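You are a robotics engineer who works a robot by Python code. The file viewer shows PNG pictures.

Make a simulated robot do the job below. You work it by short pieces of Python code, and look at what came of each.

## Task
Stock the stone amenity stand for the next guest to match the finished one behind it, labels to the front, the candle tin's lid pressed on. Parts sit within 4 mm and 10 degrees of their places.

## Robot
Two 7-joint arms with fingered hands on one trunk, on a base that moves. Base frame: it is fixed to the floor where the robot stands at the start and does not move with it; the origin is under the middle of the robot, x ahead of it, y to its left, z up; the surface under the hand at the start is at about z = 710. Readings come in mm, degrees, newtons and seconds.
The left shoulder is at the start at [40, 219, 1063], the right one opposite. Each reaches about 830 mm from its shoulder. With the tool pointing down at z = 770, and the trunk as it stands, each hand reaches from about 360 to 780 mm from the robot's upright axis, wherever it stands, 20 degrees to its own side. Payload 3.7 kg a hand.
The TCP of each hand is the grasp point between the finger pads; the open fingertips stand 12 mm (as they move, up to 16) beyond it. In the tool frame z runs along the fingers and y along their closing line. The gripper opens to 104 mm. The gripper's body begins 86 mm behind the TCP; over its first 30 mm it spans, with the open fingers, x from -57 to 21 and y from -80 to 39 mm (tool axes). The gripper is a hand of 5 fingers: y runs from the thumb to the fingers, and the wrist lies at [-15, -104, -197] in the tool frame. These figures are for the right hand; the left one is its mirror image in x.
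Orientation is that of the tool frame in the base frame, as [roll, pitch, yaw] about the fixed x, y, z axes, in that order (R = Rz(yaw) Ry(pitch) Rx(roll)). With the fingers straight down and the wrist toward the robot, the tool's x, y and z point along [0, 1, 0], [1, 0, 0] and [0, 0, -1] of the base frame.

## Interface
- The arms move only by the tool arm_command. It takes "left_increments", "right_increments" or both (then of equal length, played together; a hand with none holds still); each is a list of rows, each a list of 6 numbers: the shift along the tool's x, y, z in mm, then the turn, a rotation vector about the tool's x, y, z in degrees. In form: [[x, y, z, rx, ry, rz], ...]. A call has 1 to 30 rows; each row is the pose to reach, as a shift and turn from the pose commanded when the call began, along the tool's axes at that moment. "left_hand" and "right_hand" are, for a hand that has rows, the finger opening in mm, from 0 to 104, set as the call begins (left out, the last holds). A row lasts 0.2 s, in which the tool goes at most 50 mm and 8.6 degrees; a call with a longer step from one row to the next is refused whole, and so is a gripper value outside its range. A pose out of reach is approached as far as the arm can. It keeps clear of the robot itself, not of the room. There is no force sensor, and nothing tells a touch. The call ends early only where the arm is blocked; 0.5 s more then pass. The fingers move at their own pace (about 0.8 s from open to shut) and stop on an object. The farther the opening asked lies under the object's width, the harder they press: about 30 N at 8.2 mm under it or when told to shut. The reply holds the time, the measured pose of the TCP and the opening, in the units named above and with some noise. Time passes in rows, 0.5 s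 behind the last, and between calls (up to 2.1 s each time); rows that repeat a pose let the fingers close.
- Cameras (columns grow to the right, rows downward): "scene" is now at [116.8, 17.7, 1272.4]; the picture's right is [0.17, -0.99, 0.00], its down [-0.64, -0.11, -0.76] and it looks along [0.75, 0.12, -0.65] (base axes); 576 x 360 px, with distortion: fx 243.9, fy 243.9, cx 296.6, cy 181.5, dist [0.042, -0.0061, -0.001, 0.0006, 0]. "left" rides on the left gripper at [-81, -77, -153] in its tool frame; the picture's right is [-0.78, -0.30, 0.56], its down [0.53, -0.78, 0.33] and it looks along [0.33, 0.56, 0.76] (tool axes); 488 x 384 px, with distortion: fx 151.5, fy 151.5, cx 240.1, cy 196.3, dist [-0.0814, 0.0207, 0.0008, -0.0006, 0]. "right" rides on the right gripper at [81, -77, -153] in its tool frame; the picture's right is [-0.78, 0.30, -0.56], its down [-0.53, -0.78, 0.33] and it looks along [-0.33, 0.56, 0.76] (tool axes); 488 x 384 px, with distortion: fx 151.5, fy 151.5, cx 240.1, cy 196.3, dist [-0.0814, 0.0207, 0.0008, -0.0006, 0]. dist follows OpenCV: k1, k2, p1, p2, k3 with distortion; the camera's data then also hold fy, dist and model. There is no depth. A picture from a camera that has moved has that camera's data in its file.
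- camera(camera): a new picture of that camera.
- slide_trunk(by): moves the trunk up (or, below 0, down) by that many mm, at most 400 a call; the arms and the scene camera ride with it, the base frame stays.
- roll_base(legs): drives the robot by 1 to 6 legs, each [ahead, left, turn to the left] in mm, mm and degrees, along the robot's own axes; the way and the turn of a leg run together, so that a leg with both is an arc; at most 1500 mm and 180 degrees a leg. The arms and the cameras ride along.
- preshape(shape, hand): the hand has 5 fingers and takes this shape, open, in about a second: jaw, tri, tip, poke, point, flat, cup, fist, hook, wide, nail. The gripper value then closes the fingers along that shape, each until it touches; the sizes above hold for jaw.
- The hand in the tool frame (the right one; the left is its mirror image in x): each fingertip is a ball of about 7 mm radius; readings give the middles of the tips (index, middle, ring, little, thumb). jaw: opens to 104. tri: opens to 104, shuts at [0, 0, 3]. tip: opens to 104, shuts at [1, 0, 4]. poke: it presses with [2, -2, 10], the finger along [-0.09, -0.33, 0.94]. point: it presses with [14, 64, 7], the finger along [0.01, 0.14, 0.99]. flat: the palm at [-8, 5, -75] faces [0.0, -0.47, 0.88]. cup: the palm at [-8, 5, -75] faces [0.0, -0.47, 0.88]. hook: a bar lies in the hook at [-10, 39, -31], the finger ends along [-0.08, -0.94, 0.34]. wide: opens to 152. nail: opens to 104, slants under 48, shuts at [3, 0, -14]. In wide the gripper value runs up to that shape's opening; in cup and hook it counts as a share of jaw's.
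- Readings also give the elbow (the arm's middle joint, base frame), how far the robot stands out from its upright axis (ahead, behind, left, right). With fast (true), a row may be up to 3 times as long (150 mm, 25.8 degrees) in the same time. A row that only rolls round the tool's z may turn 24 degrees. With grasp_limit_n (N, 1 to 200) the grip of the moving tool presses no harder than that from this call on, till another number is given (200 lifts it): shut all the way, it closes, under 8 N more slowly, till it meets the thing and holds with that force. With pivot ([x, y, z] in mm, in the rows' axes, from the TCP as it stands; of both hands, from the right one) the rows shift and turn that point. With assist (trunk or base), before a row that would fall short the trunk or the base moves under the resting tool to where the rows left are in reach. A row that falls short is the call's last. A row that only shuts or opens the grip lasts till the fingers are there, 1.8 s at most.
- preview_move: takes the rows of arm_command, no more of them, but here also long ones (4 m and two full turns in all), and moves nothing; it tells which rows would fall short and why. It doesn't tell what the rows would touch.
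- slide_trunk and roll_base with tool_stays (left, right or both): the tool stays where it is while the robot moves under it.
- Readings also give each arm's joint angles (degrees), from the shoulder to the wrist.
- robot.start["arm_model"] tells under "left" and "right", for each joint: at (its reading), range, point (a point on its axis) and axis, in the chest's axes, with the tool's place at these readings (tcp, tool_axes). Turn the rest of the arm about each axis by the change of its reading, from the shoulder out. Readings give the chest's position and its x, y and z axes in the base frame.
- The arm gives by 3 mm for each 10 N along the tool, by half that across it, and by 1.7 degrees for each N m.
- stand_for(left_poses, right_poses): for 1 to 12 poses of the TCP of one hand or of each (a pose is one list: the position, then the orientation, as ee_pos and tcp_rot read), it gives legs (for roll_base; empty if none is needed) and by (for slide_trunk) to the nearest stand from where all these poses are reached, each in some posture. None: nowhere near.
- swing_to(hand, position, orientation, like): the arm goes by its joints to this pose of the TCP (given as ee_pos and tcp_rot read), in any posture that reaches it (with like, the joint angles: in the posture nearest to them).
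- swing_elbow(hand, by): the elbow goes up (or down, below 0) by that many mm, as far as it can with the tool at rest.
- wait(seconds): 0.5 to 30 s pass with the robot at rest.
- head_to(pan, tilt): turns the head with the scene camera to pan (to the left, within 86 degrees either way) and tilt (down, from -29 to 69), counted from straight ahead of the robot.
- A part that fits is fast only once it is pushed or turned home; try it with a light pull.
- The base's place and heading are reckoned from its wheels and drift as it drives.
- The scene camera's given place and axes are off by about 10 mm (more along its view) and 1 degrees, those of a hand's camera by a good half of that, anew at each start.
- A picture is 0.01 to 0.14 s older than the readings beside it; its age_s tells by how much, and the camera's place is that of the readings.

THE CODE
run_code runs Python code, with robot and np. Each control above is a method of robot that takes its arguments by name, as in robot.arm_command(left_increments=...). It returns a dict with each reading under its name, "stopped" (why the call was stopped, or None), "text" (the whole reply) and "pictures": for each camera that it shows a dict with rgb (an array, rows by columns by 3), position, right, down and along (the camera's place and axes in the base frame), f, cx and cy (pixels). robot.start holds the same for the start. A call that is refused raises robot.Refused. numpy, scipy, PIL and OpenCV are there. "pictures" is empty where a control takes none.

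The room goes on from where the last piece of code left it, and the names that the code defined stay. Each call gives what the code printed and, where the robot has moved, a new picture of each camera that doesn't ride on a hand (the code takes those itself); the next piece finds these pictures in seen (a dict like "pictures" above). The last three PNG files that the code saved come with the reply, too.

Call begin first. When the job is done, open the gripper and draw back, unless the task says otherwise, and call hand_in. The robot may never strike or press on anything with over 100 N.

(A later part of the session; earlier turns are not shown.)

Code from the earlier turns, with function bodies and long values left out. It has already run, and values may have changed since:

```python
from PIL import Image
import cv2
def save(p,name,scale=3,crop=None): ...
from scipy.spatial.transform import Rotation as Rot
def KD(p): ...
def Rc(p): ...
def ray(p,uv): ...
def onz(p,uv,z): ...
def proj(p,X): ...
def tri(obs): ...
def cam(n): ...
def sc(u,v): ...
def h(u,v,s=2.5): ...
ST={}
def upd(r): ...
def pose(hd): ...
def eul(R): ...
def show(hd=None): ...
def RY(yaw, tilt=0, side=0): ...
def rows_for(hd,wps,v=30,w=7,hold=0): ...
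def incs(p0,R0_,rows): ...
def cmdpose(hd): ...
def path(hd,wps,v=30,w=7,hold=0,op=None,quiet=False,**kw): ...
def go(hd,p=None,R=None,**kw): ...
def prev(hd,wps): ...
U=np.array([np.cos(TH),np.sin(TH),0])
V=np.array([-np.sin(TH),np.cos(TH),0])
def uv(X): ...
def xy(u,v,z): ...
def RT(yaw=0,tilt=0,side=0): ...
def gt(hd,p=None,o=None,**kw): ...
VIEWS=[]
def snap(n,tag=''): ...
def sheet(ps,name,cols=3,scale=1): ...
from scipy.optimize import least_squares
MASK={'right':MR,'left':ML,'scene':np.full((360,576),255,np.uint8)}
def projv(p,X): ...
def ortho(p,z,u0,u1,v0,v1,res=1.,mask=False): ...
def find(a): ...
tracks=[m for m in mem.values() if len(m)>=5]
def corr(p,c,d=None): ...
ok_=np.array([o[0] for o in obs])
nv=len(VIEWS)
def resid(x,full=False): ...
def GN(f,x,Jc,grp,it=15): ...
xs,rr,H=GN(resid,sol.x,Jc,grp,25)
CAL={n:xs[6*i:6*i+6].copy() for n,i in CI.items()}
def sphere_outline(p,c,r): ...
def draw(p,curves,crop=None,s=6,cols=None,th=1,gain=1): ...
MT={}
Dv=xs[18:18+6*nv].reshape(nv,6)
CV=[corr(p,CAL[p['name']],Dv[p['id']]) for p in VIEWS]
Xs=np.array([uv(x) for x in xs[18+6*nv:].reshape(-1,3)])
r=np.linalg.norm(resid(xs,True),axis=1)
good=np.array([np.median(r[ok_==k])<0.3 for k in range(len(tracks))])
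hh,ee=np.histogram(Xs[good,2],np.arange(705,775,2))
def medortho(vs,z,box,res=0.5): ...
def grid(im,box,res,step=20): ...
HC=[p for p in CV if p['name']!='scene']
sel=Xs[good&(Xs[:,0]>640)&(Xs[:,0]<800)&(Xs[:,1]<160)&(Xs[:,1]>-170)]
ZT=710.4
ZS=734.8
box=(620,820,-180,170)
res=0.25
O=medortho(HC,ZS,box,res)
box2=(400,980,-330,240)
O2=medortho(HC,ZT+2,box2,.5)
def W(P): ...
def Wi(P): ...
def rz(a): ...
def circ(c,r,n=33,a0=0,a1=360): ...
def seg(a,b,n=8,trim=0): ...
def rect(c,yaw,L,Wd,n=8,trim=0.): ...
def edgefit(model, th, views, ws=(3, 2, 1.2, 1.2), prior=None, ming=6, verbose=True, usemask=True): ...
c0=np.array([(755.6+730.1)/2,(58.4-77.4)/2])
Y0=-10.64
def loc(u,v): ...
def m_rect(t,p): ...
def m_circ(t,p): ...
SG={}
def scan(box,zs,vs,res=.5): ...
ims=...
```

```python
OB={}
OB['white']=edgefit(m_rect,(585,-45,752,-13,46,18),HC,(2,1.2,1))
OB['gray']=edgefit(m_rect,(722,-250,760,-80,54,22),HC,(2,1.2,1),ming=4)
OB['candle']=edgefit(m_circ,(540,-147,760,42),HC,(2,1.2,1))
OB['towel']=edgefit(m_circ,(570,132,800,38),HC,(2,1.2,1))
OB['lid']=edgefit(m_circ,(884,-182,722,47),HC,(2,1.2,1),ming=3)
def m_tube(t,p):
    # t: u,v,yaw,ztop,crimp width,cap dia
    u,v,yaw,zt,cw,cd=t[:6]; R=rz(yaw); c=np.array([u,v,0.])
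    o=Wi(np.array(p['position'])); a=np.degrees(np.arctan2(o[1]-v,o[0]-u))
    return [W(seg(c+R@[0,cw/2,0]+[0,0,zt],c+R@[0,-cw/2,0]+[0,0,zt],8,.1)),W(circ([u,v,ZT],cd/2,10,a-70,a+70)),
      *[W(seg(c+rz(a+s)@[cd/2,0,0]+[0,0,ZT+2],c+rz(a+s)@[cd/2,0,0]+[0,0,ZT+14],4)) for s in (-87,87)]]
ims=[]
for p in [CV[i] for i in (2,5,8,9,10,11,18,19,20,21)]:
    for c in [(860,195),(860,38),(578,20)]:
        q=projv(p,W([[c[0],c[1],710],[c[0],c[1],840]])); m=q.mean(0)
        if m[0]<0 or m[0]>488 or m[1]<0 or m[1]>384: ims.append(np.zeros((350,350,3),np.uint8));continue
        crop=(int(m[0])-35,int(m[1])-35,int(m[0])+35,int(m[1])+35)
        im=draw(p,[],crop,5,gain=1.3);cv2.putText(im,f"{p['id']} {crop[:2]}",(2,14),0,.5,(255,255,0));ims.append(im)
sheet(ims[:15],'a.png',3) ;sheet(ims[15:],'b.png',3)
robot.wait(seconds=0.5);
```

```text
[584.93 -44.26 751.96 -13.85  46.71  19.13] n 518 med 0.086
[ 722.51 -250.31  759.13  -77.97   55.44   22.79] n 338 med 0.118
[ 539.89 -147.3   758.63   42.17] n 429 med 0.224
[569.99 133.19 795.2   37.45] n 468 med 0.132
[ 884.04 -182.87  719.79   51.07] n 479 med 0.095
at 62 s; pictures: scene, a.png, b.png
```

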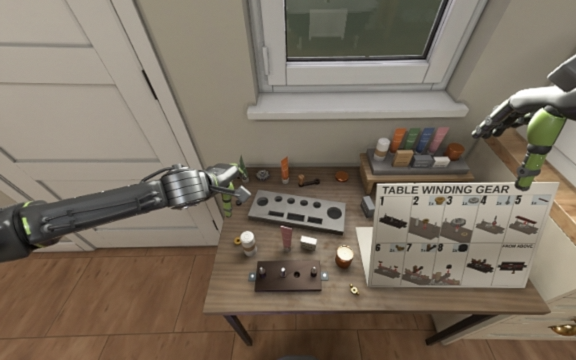

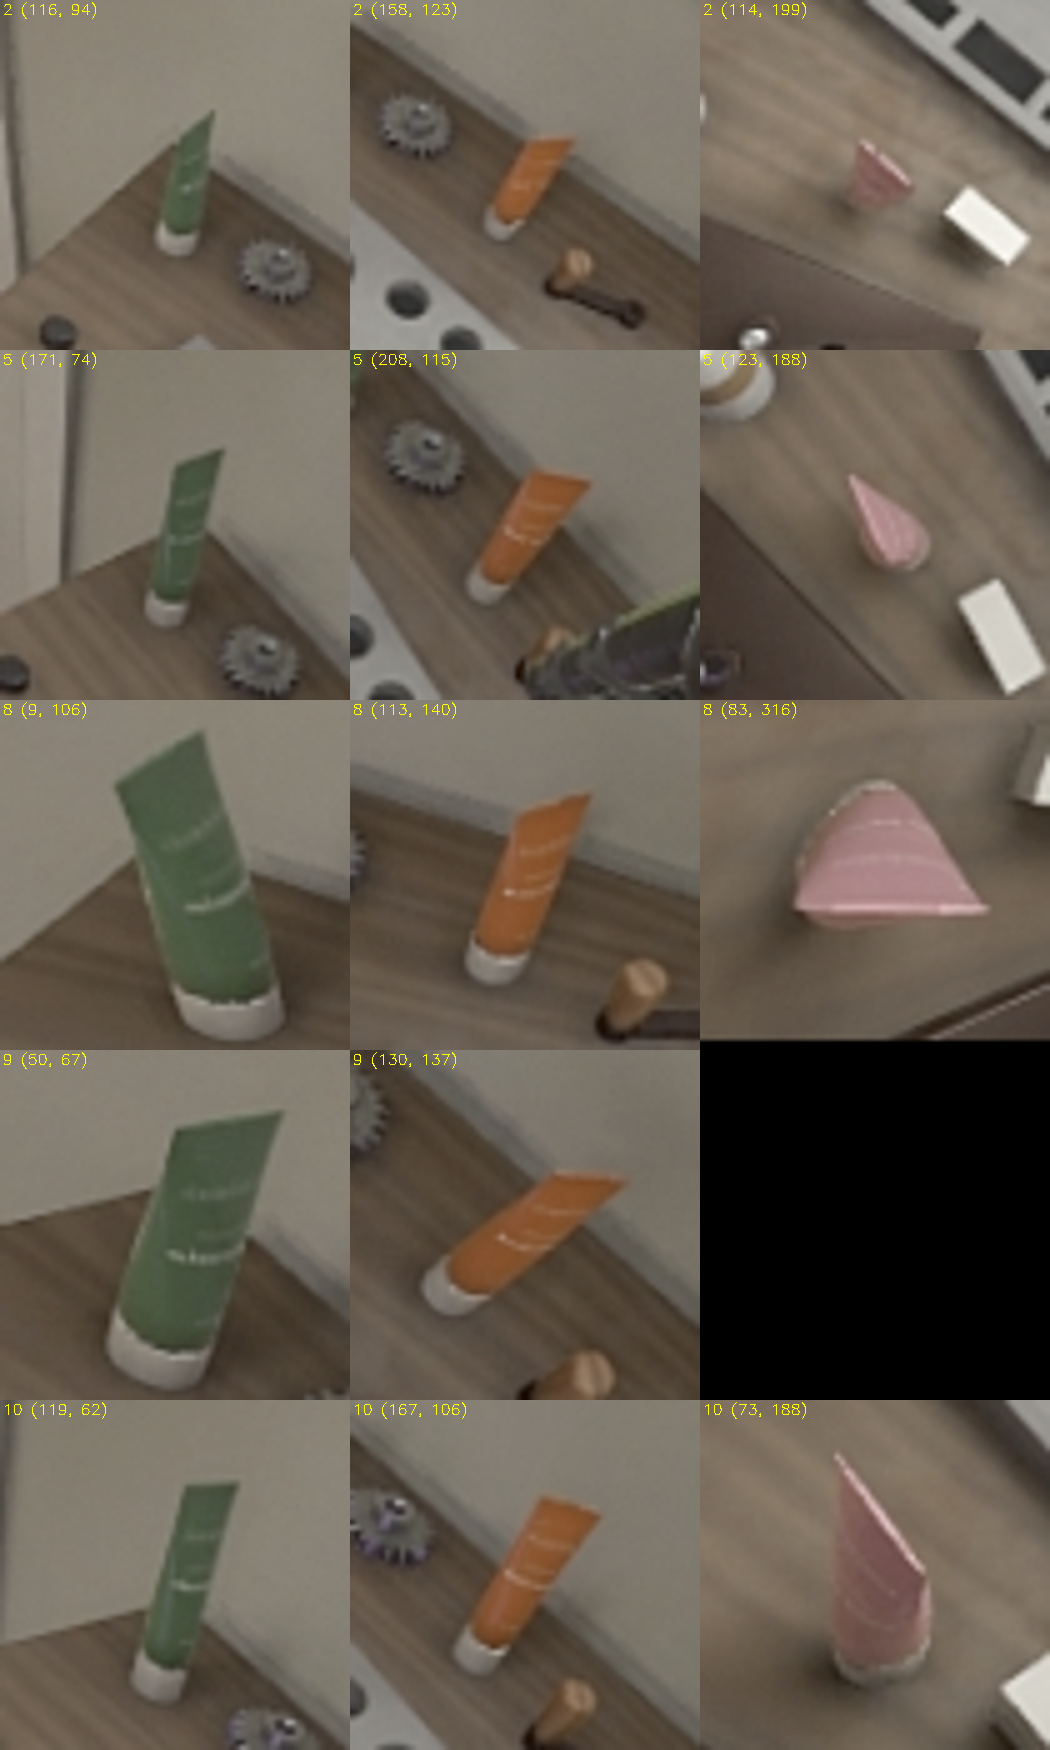

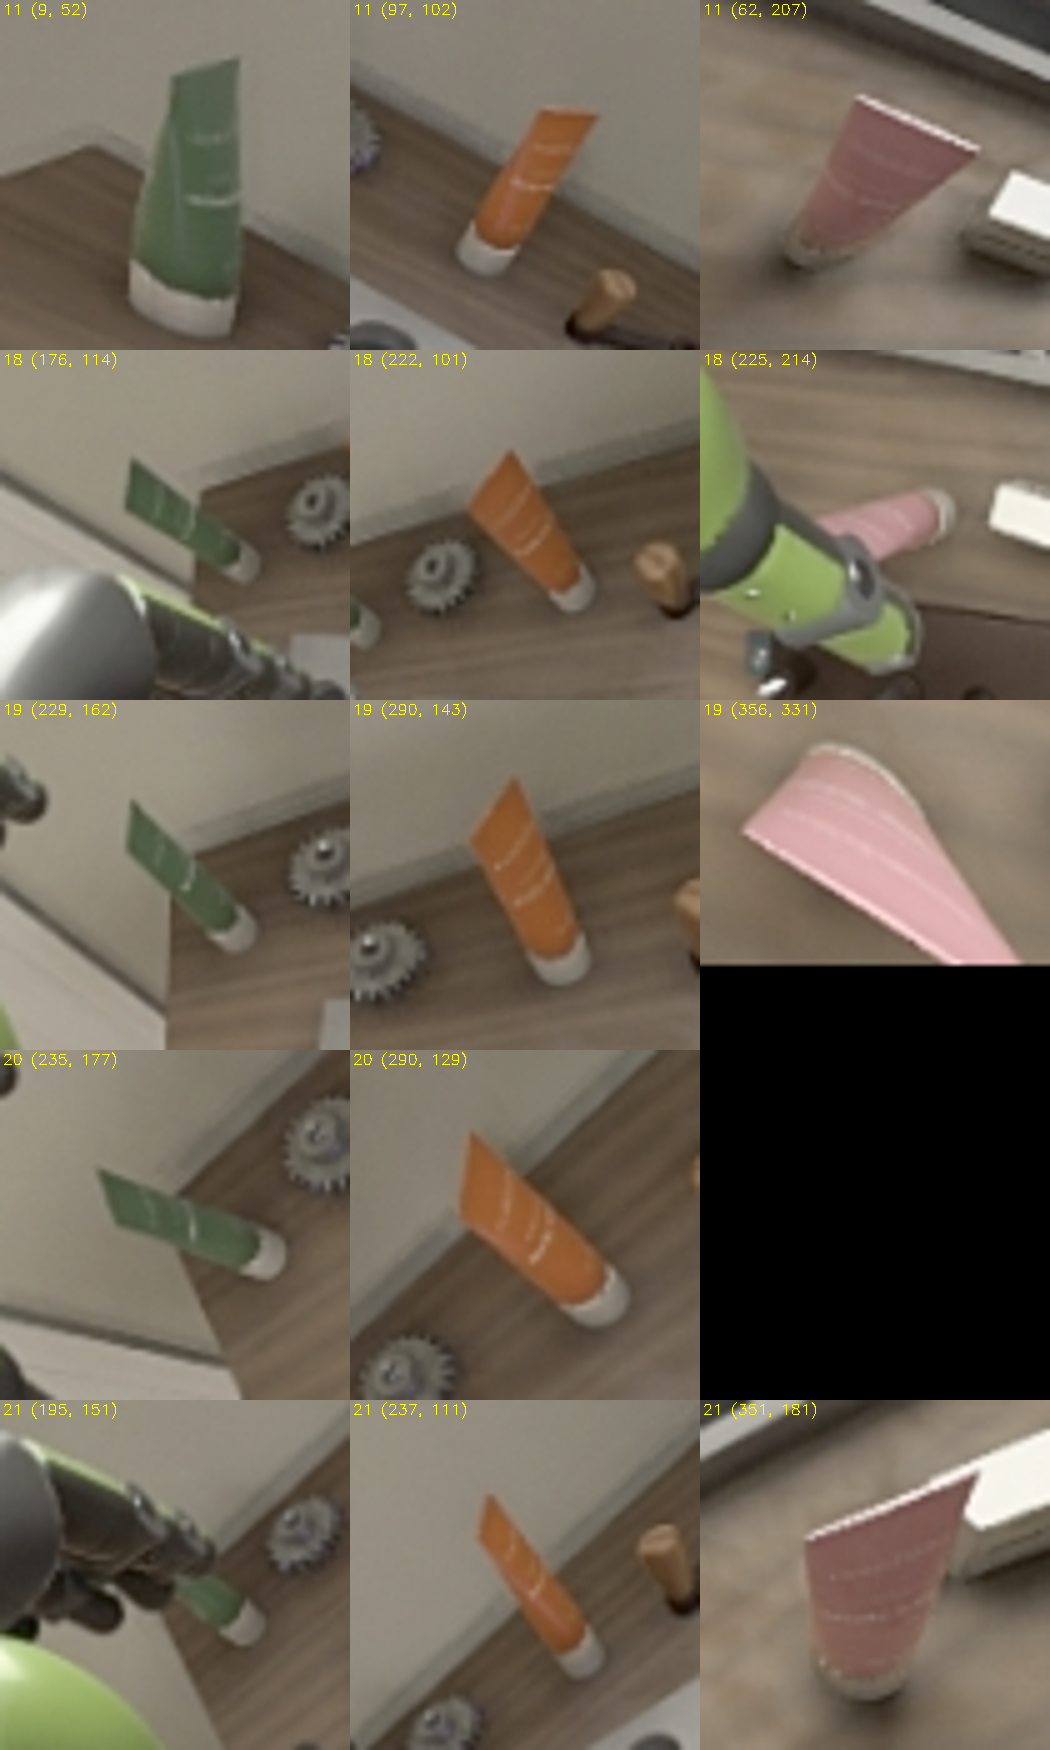

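```python
def px(crop,x,y,s=5): return (crop[0]+(x+.5)/s-.5,crop[1]+(y+.5)/s-.5)
D_={'green':[(8,(9,106),(115,82),(203,30)),(9,(50,67),(176,80),(284,60)),(10,(119,62),(185,85),(239,81)),(11,(9,52),(172,77),(240,57)),(19,(229,162),(126,148),(132,98)),(20,(235,177),(117,175),(96,117))],
'orange':[(8,(113,140),(168,115),(242,92)),(9,(130,137),(205,121),(279,131)),(11,(97,102),(190,109),(250,115)),(19,(290,143),(120,140),(167,75)),(20,(290,129),(109,160),(121,79))],
'pink':[(8,(83,316),(96,209),(289,210)),(10,(73,188),(136,53),(224,174)),(11,(62,207),(157,97),(280,150)),(21,(351,181),(106,139),(279,73))]}
for n,d in D_.items():
    a,ea=tri([(CV[i],px(c,*A)) for i,c,A,B in d]);b,eb=tri([(CV[i],px(c,*B)) for i,c,A,B in d]);a=uv(a);b=uv(b)
    m=(a+b)/2;yaw=np.degrees(np.arctan2(-(a-b)[0],(a-b)[1]));print(n,a,b,ea,eb,m,yaw,np.linalg.norm(a-b))
    OB[n]=np.array([m[0],m[1],yaw,m[2],np.linalg.norm(a-b),24])
    edgefit(m_tube,OB[n],HC,(1.5,1,1),prior=[3,3,.1,.5,.1,3])
def tile(p,c,half=35,s=5,curves=[],gain=1.3,cols=None):
    m=projv(p,W([c]))[0]
    if not(0<m[0]<p['rgb'].shape[1] and 0<m[1]<p['rgb'].shape[0]): return np.zeros((int(2*half*s),int(2*half*s),3),np.uint8)
    crop=(int(m[0])-half,int(m[1])-half,int(m[0])+half,int(m[1])+half)
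    im=draw(p,curves,crop,s,gain=gain,cols=cols);cv2.putText(im,f"{p['id']} {crop[:2]}",(2,14),0,.5,(255,255,0));return im
ims=[tile(CV[i],(585,-44,735)) for i in (1,9,11,19,21)]+[tile(CV[i],(722,-250,735)) for i in (9,13,17,18,21)]+[tile(CV[i],(570,133,755)) for i in (0,6,10,17,19)]+[tile(CV[i],(540,-147,740)) for i in (8,10,13,16,18)]
sheet(ims,'a.png',5)
robot.wait(seconds=0.5);
```

```text
green [846.31 193.43 832.98] [878.56 191.97 834.4 ] [0.7, 0.1, 0.3, 0.2, 0.6, 1.0] [0.4, 0.6, 0.2, 0.3, 0.3, 0.5] [862.44 192.7  833.69] 87.41511314873733 32.3207541073101
[865.54 194.67  87.47 831.04  32.32  24.91] n 409 med 0.165
orange [848.47  49.83 831.49] [874.4   27.25 830.  ] [0.8, 0.8, 0.2, 0.9, 1.1] [0.5, 1.1, 0.7, 0.2, 0.3] [861.44  38.54 830.75] 48.95118705166849 34.41806394099733
[861.41  38.85  48.94 830.69  34.42  24.22] n 515 med 0.153
pink [583.57  37.07 832.26] [574.41   3.97 831.57] [0.3, 0.4, 0.2, 0.2] [0.6, 0.2, 0.6, 0.8] [578.99  20.52 831.91] -15.481595394664211 34.35020227042969
[578.47  20.41 -15.48 831.63  34.35  25.2 ] n 438 med 0.202
at 63 s; pictures: scene, a.png
```

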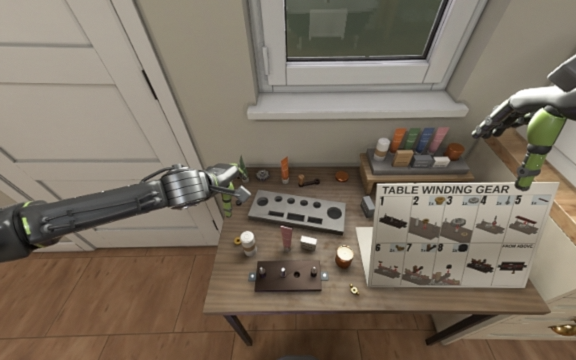

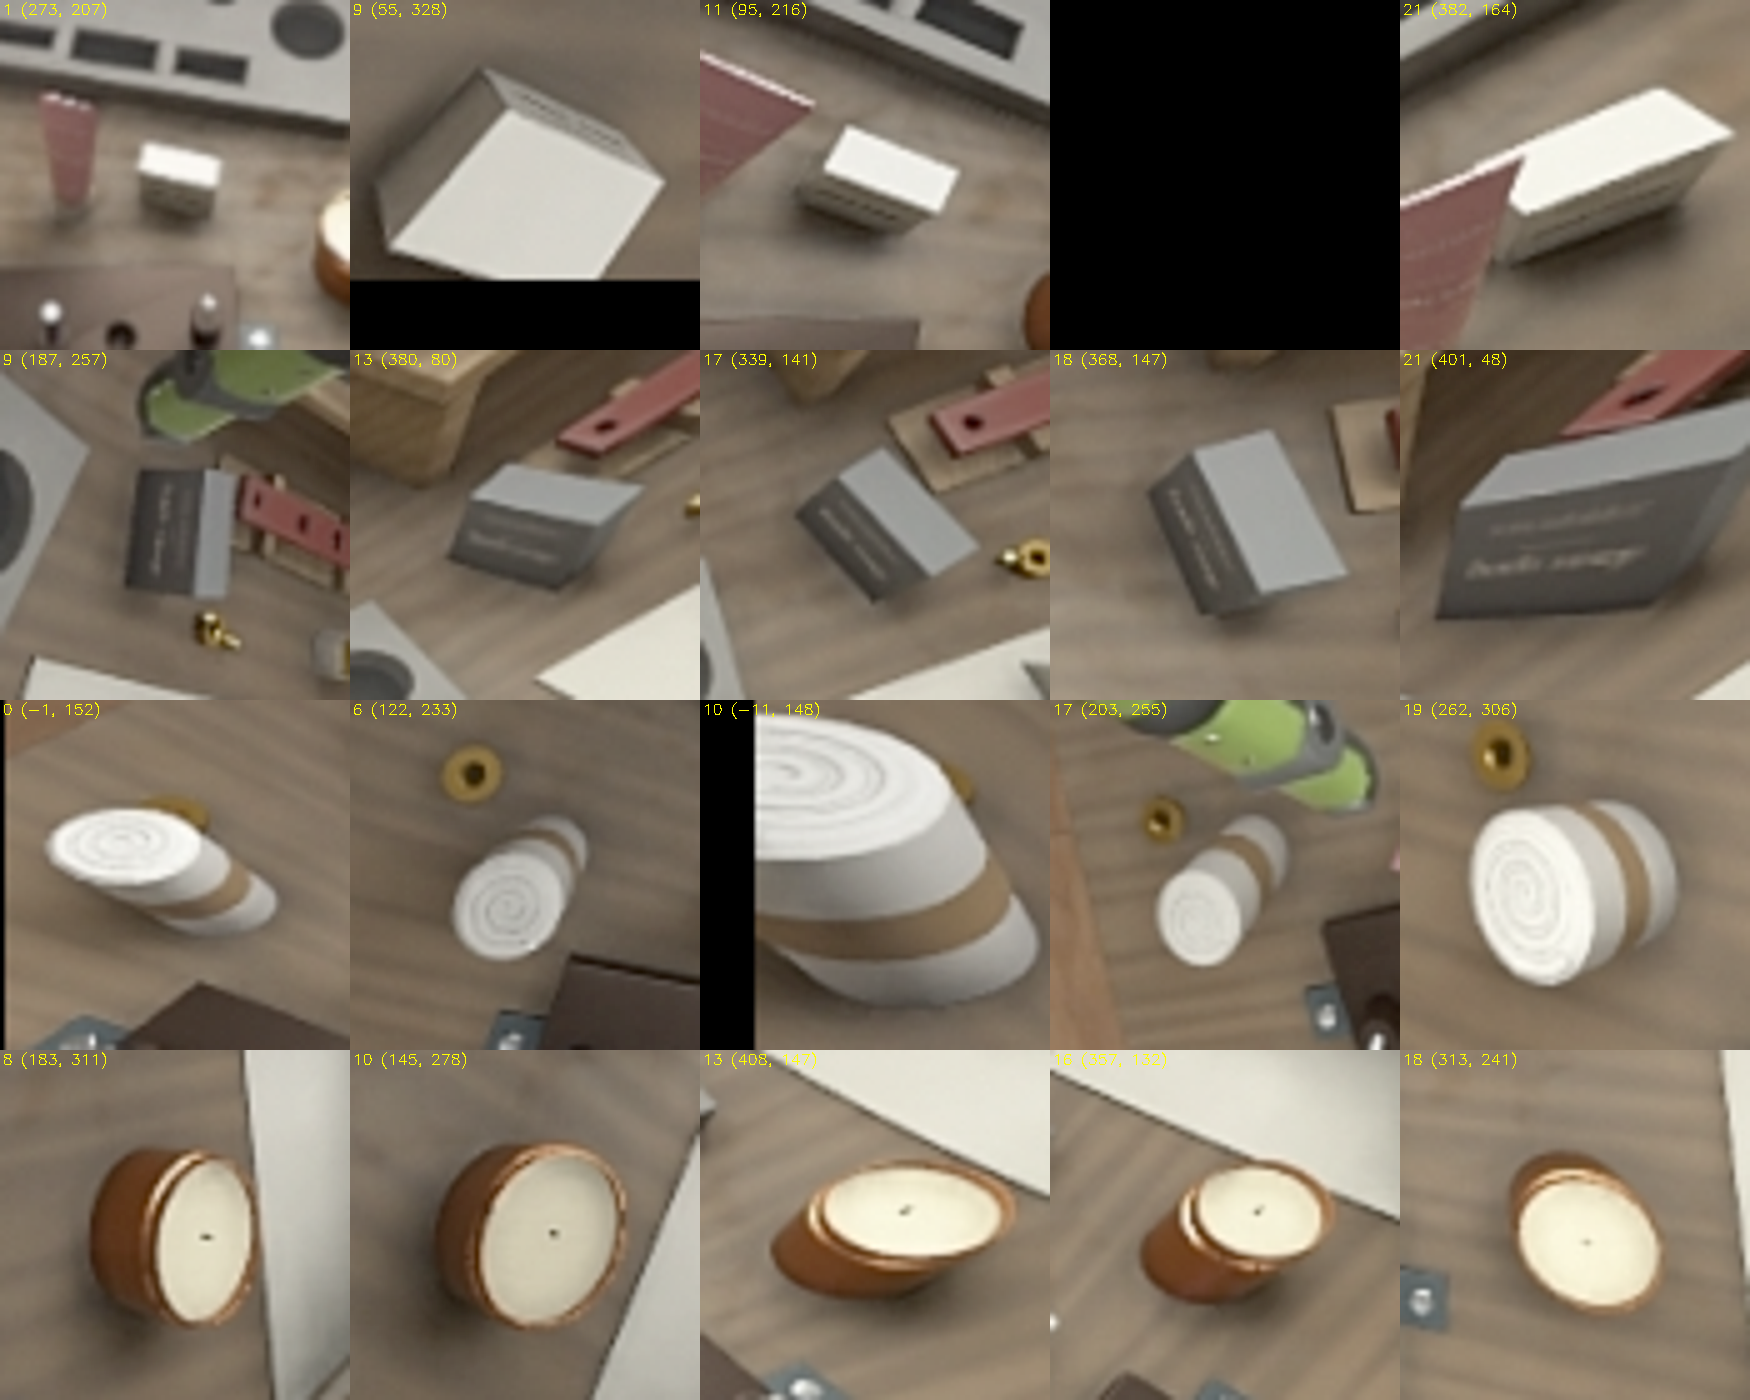

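```python
gt('left',(600,80,950),(0,0,0))
def grip(hd,op,n=3,**kw):
    r=upd(robot.arm_command(**{hd+'_increments':[[0]*6]*n,hd+'_hand':op},**kw)); return r
ims=[]
for sh in ['tri','tip']:
    upd(robot.preshape(shape=sh,hand='left'))
    for op in [104,60,40,20,0]:
        grip('left',op); print(sh,op,ST['left_opening'],ST['left_fingertips'])
        if op in(60,20):
            p=corr(snap('left'),CAL['left']);s=corr(snap('scene'),CAL['scene'])
            ims+= [draw(p,[],(170,140,310,300),3,gain=1.3),draw(s,[],(200,130,305,250),4,gain=1.3)]
sheet(ims,'a.png',4)
```

```text
left at [530.  293.8 947.9] err [ 0.56  0.39 -2.1 ] 0.1 open 103.5
tri 104 102.2 [[-8.7, 58.0, 3.2], [9.3, 59.1, 3.9], [25.6, -7.3, -55.3], [36.0, -7.7, -62.2], [0.6, -60.4, 1.7]]
tri 60 59.0 [[-9.8, 37.1, 4.6], [9.1, 36.7, 3.9], [25.6, -7.3, -55.3], [36.0, -7.7, -62.2], [0.4, -37.5, 2.9]]
tri 40 38.2 [[-9.2, 26.4, 4.5], [8.8, 25.3, 3.8], [25.6, -7.3, -55.3], [36.0, -7.7, -62.2], [-0.5, -27.1, 3.2]]
tri 20 18.7 [[-9.1, 17.7, 3.9], [9.0, 16.3, 4.2], [25.6, -7.3, -55.3], [36.0, -7.7, -62.2], [0.1, -17.9, 2.6]]
tri 0 0.0 [[-9.2, 4.3, 3.2], [9.0, -1.6, 1.0], [25.2, -7.2, -62.6], [36.6, -8.3, -66.2], [-0.8, 2.4, 0.5]]
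tip 104 103.5 [[0.3, 57.9, 1.8], [9.2, -4.2, -47.1], [24.2, -7.5, -55.0], [36.9, -8.5, -62.1], [-0.1, -58.9, 1.9]]
tip 60 59.7 [[0.4, 36.8, 4.1], [9.2, -4.2, -47.1], [24.9, -7.1, -54.3], [36.4, -8.0, -62.5], [0.4, -38.5, 2.7]]
tip 40 37.1 [[-1.9, 26.4, 3.8], [9.2, -4.4, -47.0], [24.9, -7.1, -54.3], [37.1, -7.7, -61.6], [-0.2, -26.7, 2.8]]
tip 20 17.7 [[0.3, 15.8, 3.9], [9.2, -4.4, -47.0], [24.9, -7.1, -54.3], [35.4, -7.8, -62.2], [0.2, -18.7, 2.8]]
tip 0 0.0 [[-1.9, 4.6, 3.7], [9.2, -4.8, -51.7], [24.7, -6.4, -60.0], [36.2, -8.0, -67.1], [4.0, -2.2, 2.0]]
at 84 s; pictures: scene, a.png
```

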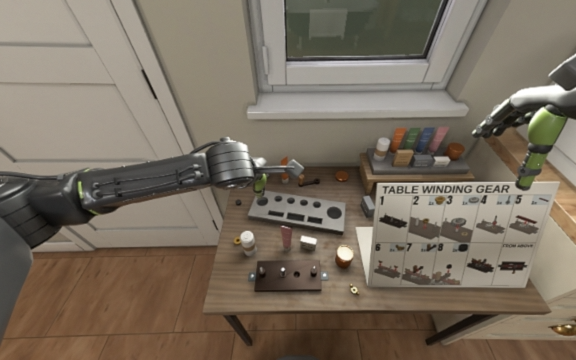

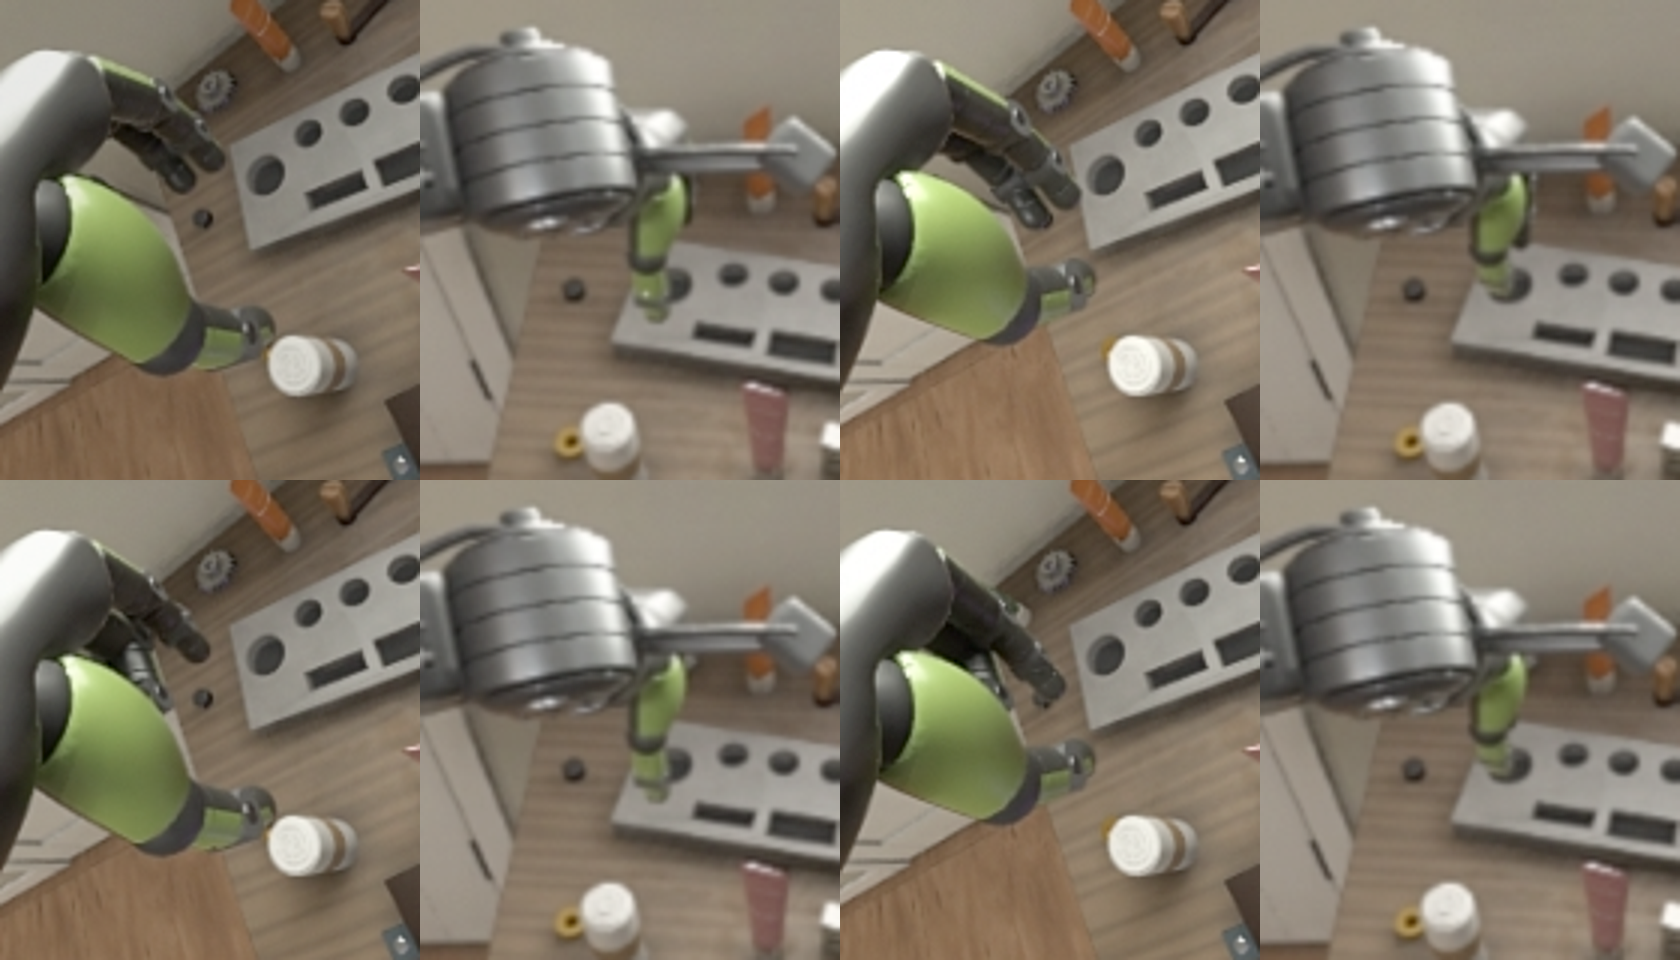

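```python
upd(robot.preshape(shape='tri',hand='left')); grip('left',60)
A=[];B=[]
for i in range(8):
    upd(robot.wait(seconds=0.5));A.append(np.r_[ST['left_ee_pos'],ST['left_tcp_rot']]);B.append(cam('left')['position'])
print(np.array(A));print(np.array(B))
for i in range(4):
    gt('left',(600,80,950),(0,0,0),hold=1)
```

```text
[[530.9 295.  950.5 180.   -0.1 111.4]
 [530.9 295.  950.5 180.   -0.1 111.4]
 [530.9 295.  950.5 180.   -0.1 111.4]
 [530.9 295.  950.5 180.   -0.1 111.4]
 [530.9 295.  950.5 180.   -0.1 111.4]
 [530.9 295.  950.5 180.   -0.1 111.4]
 [530.9 295.  950.5 180.   -0.1 111.4]
 [530.9 295.  950.5 180.   -0.1 111.4]]
[[ 489.4  189.6 1101.6]
 [ 489.4  189.6 1101.6]
 [ 489.4  189.6 1101.6]
 [ 489.4  189.6 1101.6]
 [ 489.4  189.6 1101.6]
 [ 489.4  189.6 1101.6]
 [ 489.4  189.6 1101.6]
 [ 489.4  189.6 1101.6]]
left at [530.5 292.2 948.2] err [ 1.06 -1.21 -1.8 ] 0.1 open 59.1
left at [528.2 294.3 949. ] err [-1.24  0.89 -1.  ] 0.1 open 59.1
left at [530.8 293.7 951.9] err [1.36 0.29 1.9 ] 0.1 open 59.1
left at [527.2 292.4 949.4] err [-2.24 -1.01 -0.6 ] 0.1 open 59.1
at 93 s; pictures: scene
```

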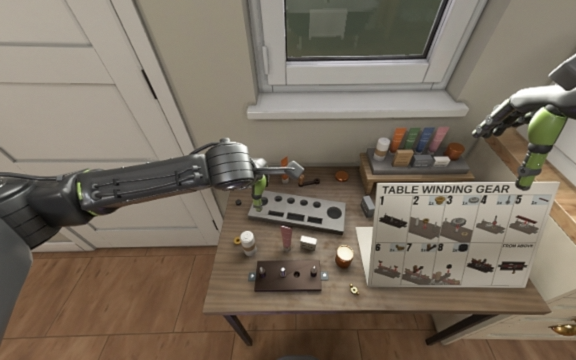

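```python
MN={'right':(np.array([81.45,-76.6,-153.0]),Rot.from_rotvec([-38.6,38.48,143.62],degrees=True).as_matrix()),
    'left':(np.array([-81.45,-76.6,-153.0]),Rot.from_rotvec([-38.6,-38.48,-143.62],degrees=True).as_matrix())}
def tcp_of(p,n=None):
    t,M=MN[n or p['name']]; R=Rot.from_matrix(Rc(p)@M.T).as_matrix(); return np.array(p['position'])-R@t,R
for d in ([0,0,-5],[0,0,5],[5,0,0],[-5,0,0],[0,5,0],[0,-5,0],[0,0,-40],[0,0,40],[0,0,0],[0,0,0]):
    upd(robot.arm_command(left_increments=[d+[0,0,0]]*2))
    t,R=tcp_of(cam('left'),'left');print(d,uv(ST['left_ee_pos']),ST['left_tcp_rot'],uv(t),eul(R),ST['chest position'],ST['robot x, y, heading'])
```

```text
[0, 0, -5] [598.49  79.83 954.1 ] [179.9, -0.1, 111.4] [598.04  80.74 954.08] [179.91  -0.11 111.44] [115.8, 25.5, 1225.5] [114.4, 23.4, 22.2]
[0, 0, 5] [599.86  80.58 948.9 ] [180.0, -0.1, 111.3] [597.15  80.21 948.51] [-179.86   -0.07  111.33] [115.9, 25.5, 1225.4] [114.4, 23.4, 22.2]
[5, 0, 0] [599.04  83.7  948.9 ] [180.0, 0.0, 111.4] [599.37  84.64 948.32] [179.98  -0.07 111.3 ] [115.8, 25.6, 1225.4] [114.5, 23.4, 22.2]
[-5, 0, 0] [599.46  79.02 950.2 ] [180.0, -0.1, 111.4] [598.27  78.76 948.77] [-179.96   -0.15  111.39] [116.0, 25.4, 1225.4] [114.4, 23.4, 22.2]
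[0, 5, 0] [604.21  79.63 950.4 ] [180.0, 0.0, 111.4] [602.98  79.07 948.09] [-179.93    0.01  111.44] [116.0, 25.6, 1225.4] [114.4, 23.4, 22.2]
[0, -5, 0] [597.37  80.27 949.6 ] [180.0, -0.1, 111.4] [598.2   80.63 949.33] [179.86  -0.11 111.35] [115.7, 25.5, 1225.4] [114.4, 23.4, 22.2]
[0, 0, -40] [597.8  83.  991.3] [180.0, -0.1, 111.4] [596.59  81.89 988.82] [-179.97   -0.18  111.44] [114.7, 26.3, 1228.6] [114.5, 23.4, 22.2]
[0, 0, 40] [597.31  79.   949.  ] [180.0, -0.1, 111.4] [599.41  78.5  949.53] [-180.     -0.1   111.38] [114.9, 26.6, 1228.5] [114.5, 23.4, 22.2]
[0, 0, 0] [597.34  79.1  949.  ] [180.0, -0.1, 111.4] [599.32  78.54 949.53] [180.    -0.09 111.39] [114.9, 26.6, 1228.5] [114.4, 23.4, 22.2]
[0, 0, 0] [597.25  79.13 949.  ] [180.0, -0.1, 111.4] [599.3   78.57 949.54] [180.    -0.09 111.4 ] [114.8, 26.5, 1228.5] [114.4, 23.4, 22.2]
at 99 s; pictures: scene
```

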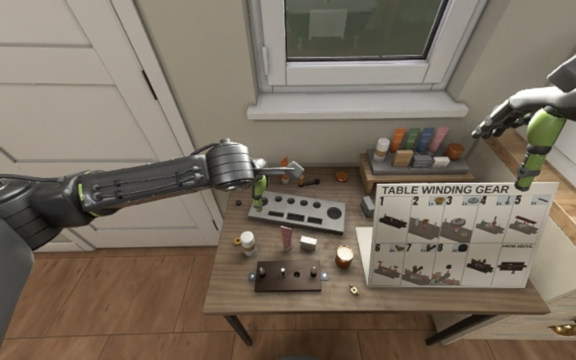

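```python
FR=dict(o=np.zeros(3),th=21.4)
def m2b(p,R=None):
    Z=rz(FR['th']); q=Z@np.array(p,float)+FR['o']; return q if R is None else (q,Z@R)
def b2m(p,R=None):
    Z=rz(-FR['th']); q=Z@(np.array(p,float)-FR['o']); return q if R is None else (q,Z@R)
def setpose(p,pos,R):
    q=dict(p);q['position']=np.array(pos);q['right'],q['down'],q['along']=R.T;return q
def tomap(p): return setpose(p,*b2m(p['position'],Rc(p)))
CM=[tomap(p) for p in CV]; HM=[p for p in CM if p['name']!='scene']
U=np.array([1.,0,0]);V=np.array([0,1.,0])
def meas(hd):
    p1,R1=pose(hd); p2,R2=tcp_of(cam(hd),hd)
    return (p1+p2)/2,Rot.from_matrix([R1,R2]).mean().as_matrix()
CE={}
def reinit(*hds):
    for hd in hds or ('left','right'): CE[hd]=meas(hd)+(1,)
def cur(hd): return b2m(*CE[hd][:2])
def ypr(R):
    # inverse of RY
    M=R@np.array([[0,1,0],[1,0,0],[0,0,-1.]]); a=Rot.from_matrix(M).as_euler('ZXY',degrees=True); return np.array([a[0],-a[2],a[1]])
def asR(o): return None if o is None else (RY(*o) if np.ndim(o)==1 else np.array(o))
LAST={}
def path(hd,wps,v=30,w=7,hold=1,op=None,quiet=False,fuse=True,tol=6,**kw):
    p,R=CE[hd][:2]; rows=[]
    for q,o in wps:
        Q=asR(o); Q=R if Q is None else rz(FR['th'])@Q; q=p if q is None else m2b(q)
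        rv=Rot.from_matrix(R.T@Q).as_rotvec()
        n=max(1,int(np.ceil(max(np.linalg.norm(q-p)/v,np.degrees(np.linalg.norm(rv))/w)-1e-6)))
        rows+=[(p+(q-p)*i/n,R@Rot.from_rotvec(rv*i/n).as_matrix()) for i in range(1,n+1)]; p,R=q,Q
    rows+=[rows[-1]]*hold
    for i in range(0,len(rows),30):
        p0,R0_,k=CE[hd]
        a={hd+'_increments':incs(p0,R0_,rows[i:i+30])}
        if op is not None: a[hd+'_hand']=op
        r=upd(robot.arm_command(**a,**kw)); LAST['r']=r
        pm,Rm=meas(hd); pe,Re=rows[min(i+29,len(rows)-1)]
        e=pm-pe; rv=Rot.from_matrix(Re.T@Rm).as_rotvec(); er=np.degrees(np.linalg.norm(rv))
        LAST['e']=rz(-FR['th'])@e; LAST['p']=b2m(pm); LAST['R']=rz(-FR['th'])@Rm
        if r['stopped'] or 'short' in r['text'] or np.linalg.norm(e)>tol or er>3:
            print('!! err',LAST['e'],er,'at',LAST['p']); print(r['text'][:400])
            if r['stopped'] or 'short' in r['text']: CE[hd]=(pm,Rm,1)
            else: CE[hd]=(pe,Re,k)
            raise RuntimeError('move off')
        g=max(1/(k+1),0.25) if fuse else 0
        CE[hd]=(pe+g*e,Re@Rot.from_rotvec(g*rv).as_matrix(),k+1 if fuse else k)
    if not quiet: print(hd,'at',LAST['p'],ypr(LAST['R']),'err',LAST['e'],round(er,2),'open',ST[hd+'_opening'],'elb',b2m(ST[hd+'_elbow']).round())
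    return True
def go(hd,p=None,o=None,**kw): return path(hd,[(p,o)],**kw)
def rel(hd,d,**kw): return go(hd,cur(hd)[0]+np.array(d,float),**kw)
def prev(hd,wps,full=False):
    p0,R0_=CE[hd][:2]
    r=robot.preview_move(**{hd+'_increments':incs(p0,R0_,[m2b(p,asR(o)) for p,o in wps])})
    print(r['text'] if full else r['text'].split('\n')[0]); return r
PICS=[]
def shot(n):
    p=cam(n);p['name']=n;p['st']=dict(ST);p['id']=len(PICS)
    if n!='scene':
        pc,Rc0=tcp_of(p,n); p1,R1=pose(n); pt=(pc+p1)/2; Rt=Rot.from_matrix([Rc0,R1]).mean().as_matrix()
        p=setpose(p,pt+Rt@MN[n][0],Rt@MN[n][1])
    q=tomap(corr(p,CAL[n]));PICS.append(q);return q
def tcpv(p):
    # TCP pose (map) that goes with a corrected view
    n=p['name'];Rn=Rc(p)@Rot.from_rotvec(CAL[n][3:],degrees=True).as_matrix().T; pos=p['position']-Rn@CAL[n][:3]
    R=Rot.from_matrix(Rn@MN[n][1].T).as_matrix(); return pos-R@MN[n][0],R
def tips(p,st=None,hd=None):
    t,R=tcpv(p); return [t+R@np.array(f) for f in p['st'][p['name']+'_fingertips']]
# fixed landmarks
ZS=735.6
def m_rectz(t,p): return rect([t[0],t[1],ZS],t[2],t[3],t[4],8,.12)
def m_circz(t,p): return [circ([t[0],t[1],ZS],t[2]/2)]
PK={}
for n in ['s1','s2','s3']: t=SG[n]; PK[n]=edgefit(m_rectz,[t[0],t[1],t[3],t[4],t[5]],HM,(1,1))
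for n in ['towel','t1','t2','t3','t4','candle']: t=SG[n]; PK[n]=edgefit(m_circz,[t[0],t[1],t[3]],HM,(1,1))
def m_out(t,p): return rect([t[0],t[1],ZS],t[2],t[3],t[4],16,.04)
PK['out']=edgefit(m_out,[711.6,-10.4,-10.7,318,114.6],HM,(1.5,1,1))
def m_plate(t,p): return rect(t[:3],t[3],t[4],t[5],12,.05)
PLATE=edgefit(m_plate,[491,14,718,1,184,84],HM,(2,1.2,1))
YS=float(np.mean([PK[n][2] for n in ['s1','s2','s3','out']]));print(YS)
reinit();print(cur('left')[0],ypr(cur('left')[1]),cur('right')[0])
```

```text
[690.9   62.21 -10.71  53.47  18.15] n 615 med 0.093
[678.44  -3.5  -10.78  57.93  26.22] n 604 med 0.082
[666.4  -67.04 -10.73  49.07  22.21] n 531 med 0.072
[743.14 113.41  41.34] n 561 med 0.116
[755.06  58.35  27.94] n 645 med 0.101
[746.46  13.19  27.9 ] n 627 med 0.091
[737.92 -31.9   28.04] n 545 med 0.092
[729.45 -77.    27.97] n 532 med 0.091
[ 696.23 -133.69   50.82] n 422 med 0.091
[711.04 -10.47 -10.75 317.57 114.77] n 995 med 0.079
[491.57  14.72 720.69   1.07 184.7   85.75] n 660 med 0.163
-10.742538950223434
[598.28  78.85 949.27] [-0.   0.   0.1] [ 517.65 -331.12 1150.58]
at 99 s; pictures: none, as the robot has not moved
```

```python
def m_floor(n):
    def m(t,p):
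        c=PK[n];o=p['position'];a=np.degrees(np.arctan2(c[1]-o[1],c[0]-o[0]))
        d=np.hypot(c[1]-o[1],c[0]-o[0])/(o[2]-ZS)
        if d<0.3 or d>1.0: return []
        return [circ([c[0],c[1],t[0]],c[2]/2,12,a-40,a+40)]
    return m
for n in ['towel','candle','t1','t4']:
    for z in (716,720,724): edgefit(m_floor(n),[z],HM,(1.5,1,1),ming=3)
ims=[]
for i in (8,9,10,19,21):
    cs=[circ([*PK[n][:2],z],PK[n][2]/2) for n in ['towel','t1'] for z in (ZS,718)]
    ims.append(tile(CM[i],(745,90,730),40,5,cs,gain=1.8,cols=[(255,0,0),(0,255,0)]*2))
for i in (8,9,10,13,21):
    cs=[circ([*PK[n][:2],z],PK[n][2]/2) for n in ['candle','t4'] for z in (ZS,718)]+[np.vstack(rect([*PK['s3'][:2],z],*PK['s3'][2:])) for z in (ZS,718)]
    ims.append(tile(CM[i],(696,-100,730),40,5,cs,gain=1.8,cols=[(255,0,0),(0,255,0)]*3))
sheet(ims,'a.png',5)
Image.fromarray(cv2.resize(CM[18]['rgb'],None,fx=3,fy=3,interpolation=cv2.INTER_CUBIC)).save('b.png')
Image.fromarray(cv2.resize(CM[9]['rgb'],None,fx=3,fy=3,interpolation=cv2.INTER_CUBIC)).save('c.png')
robot.wait(seconds=0.5);
```

```text
[718.7] n 169 med 0.141
[718.69] n 169 med 0.142
[718.68] n 169 med 0.143
[719.56] n 104 med 0.065
[719.55] n 104 med 0.064
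[719.55] n 104 med 0.065
[718.42] n 199 med 0.152
[718.46] n 199 med 0.156
[718.43] n 199 med 0.155
[719.2] n 116 med 0.09
[719.19] n 114 med 0.094
[735.54] n 164 med 0.084
at 99 s; pictures: scene, a.png, b.png, c.png
```

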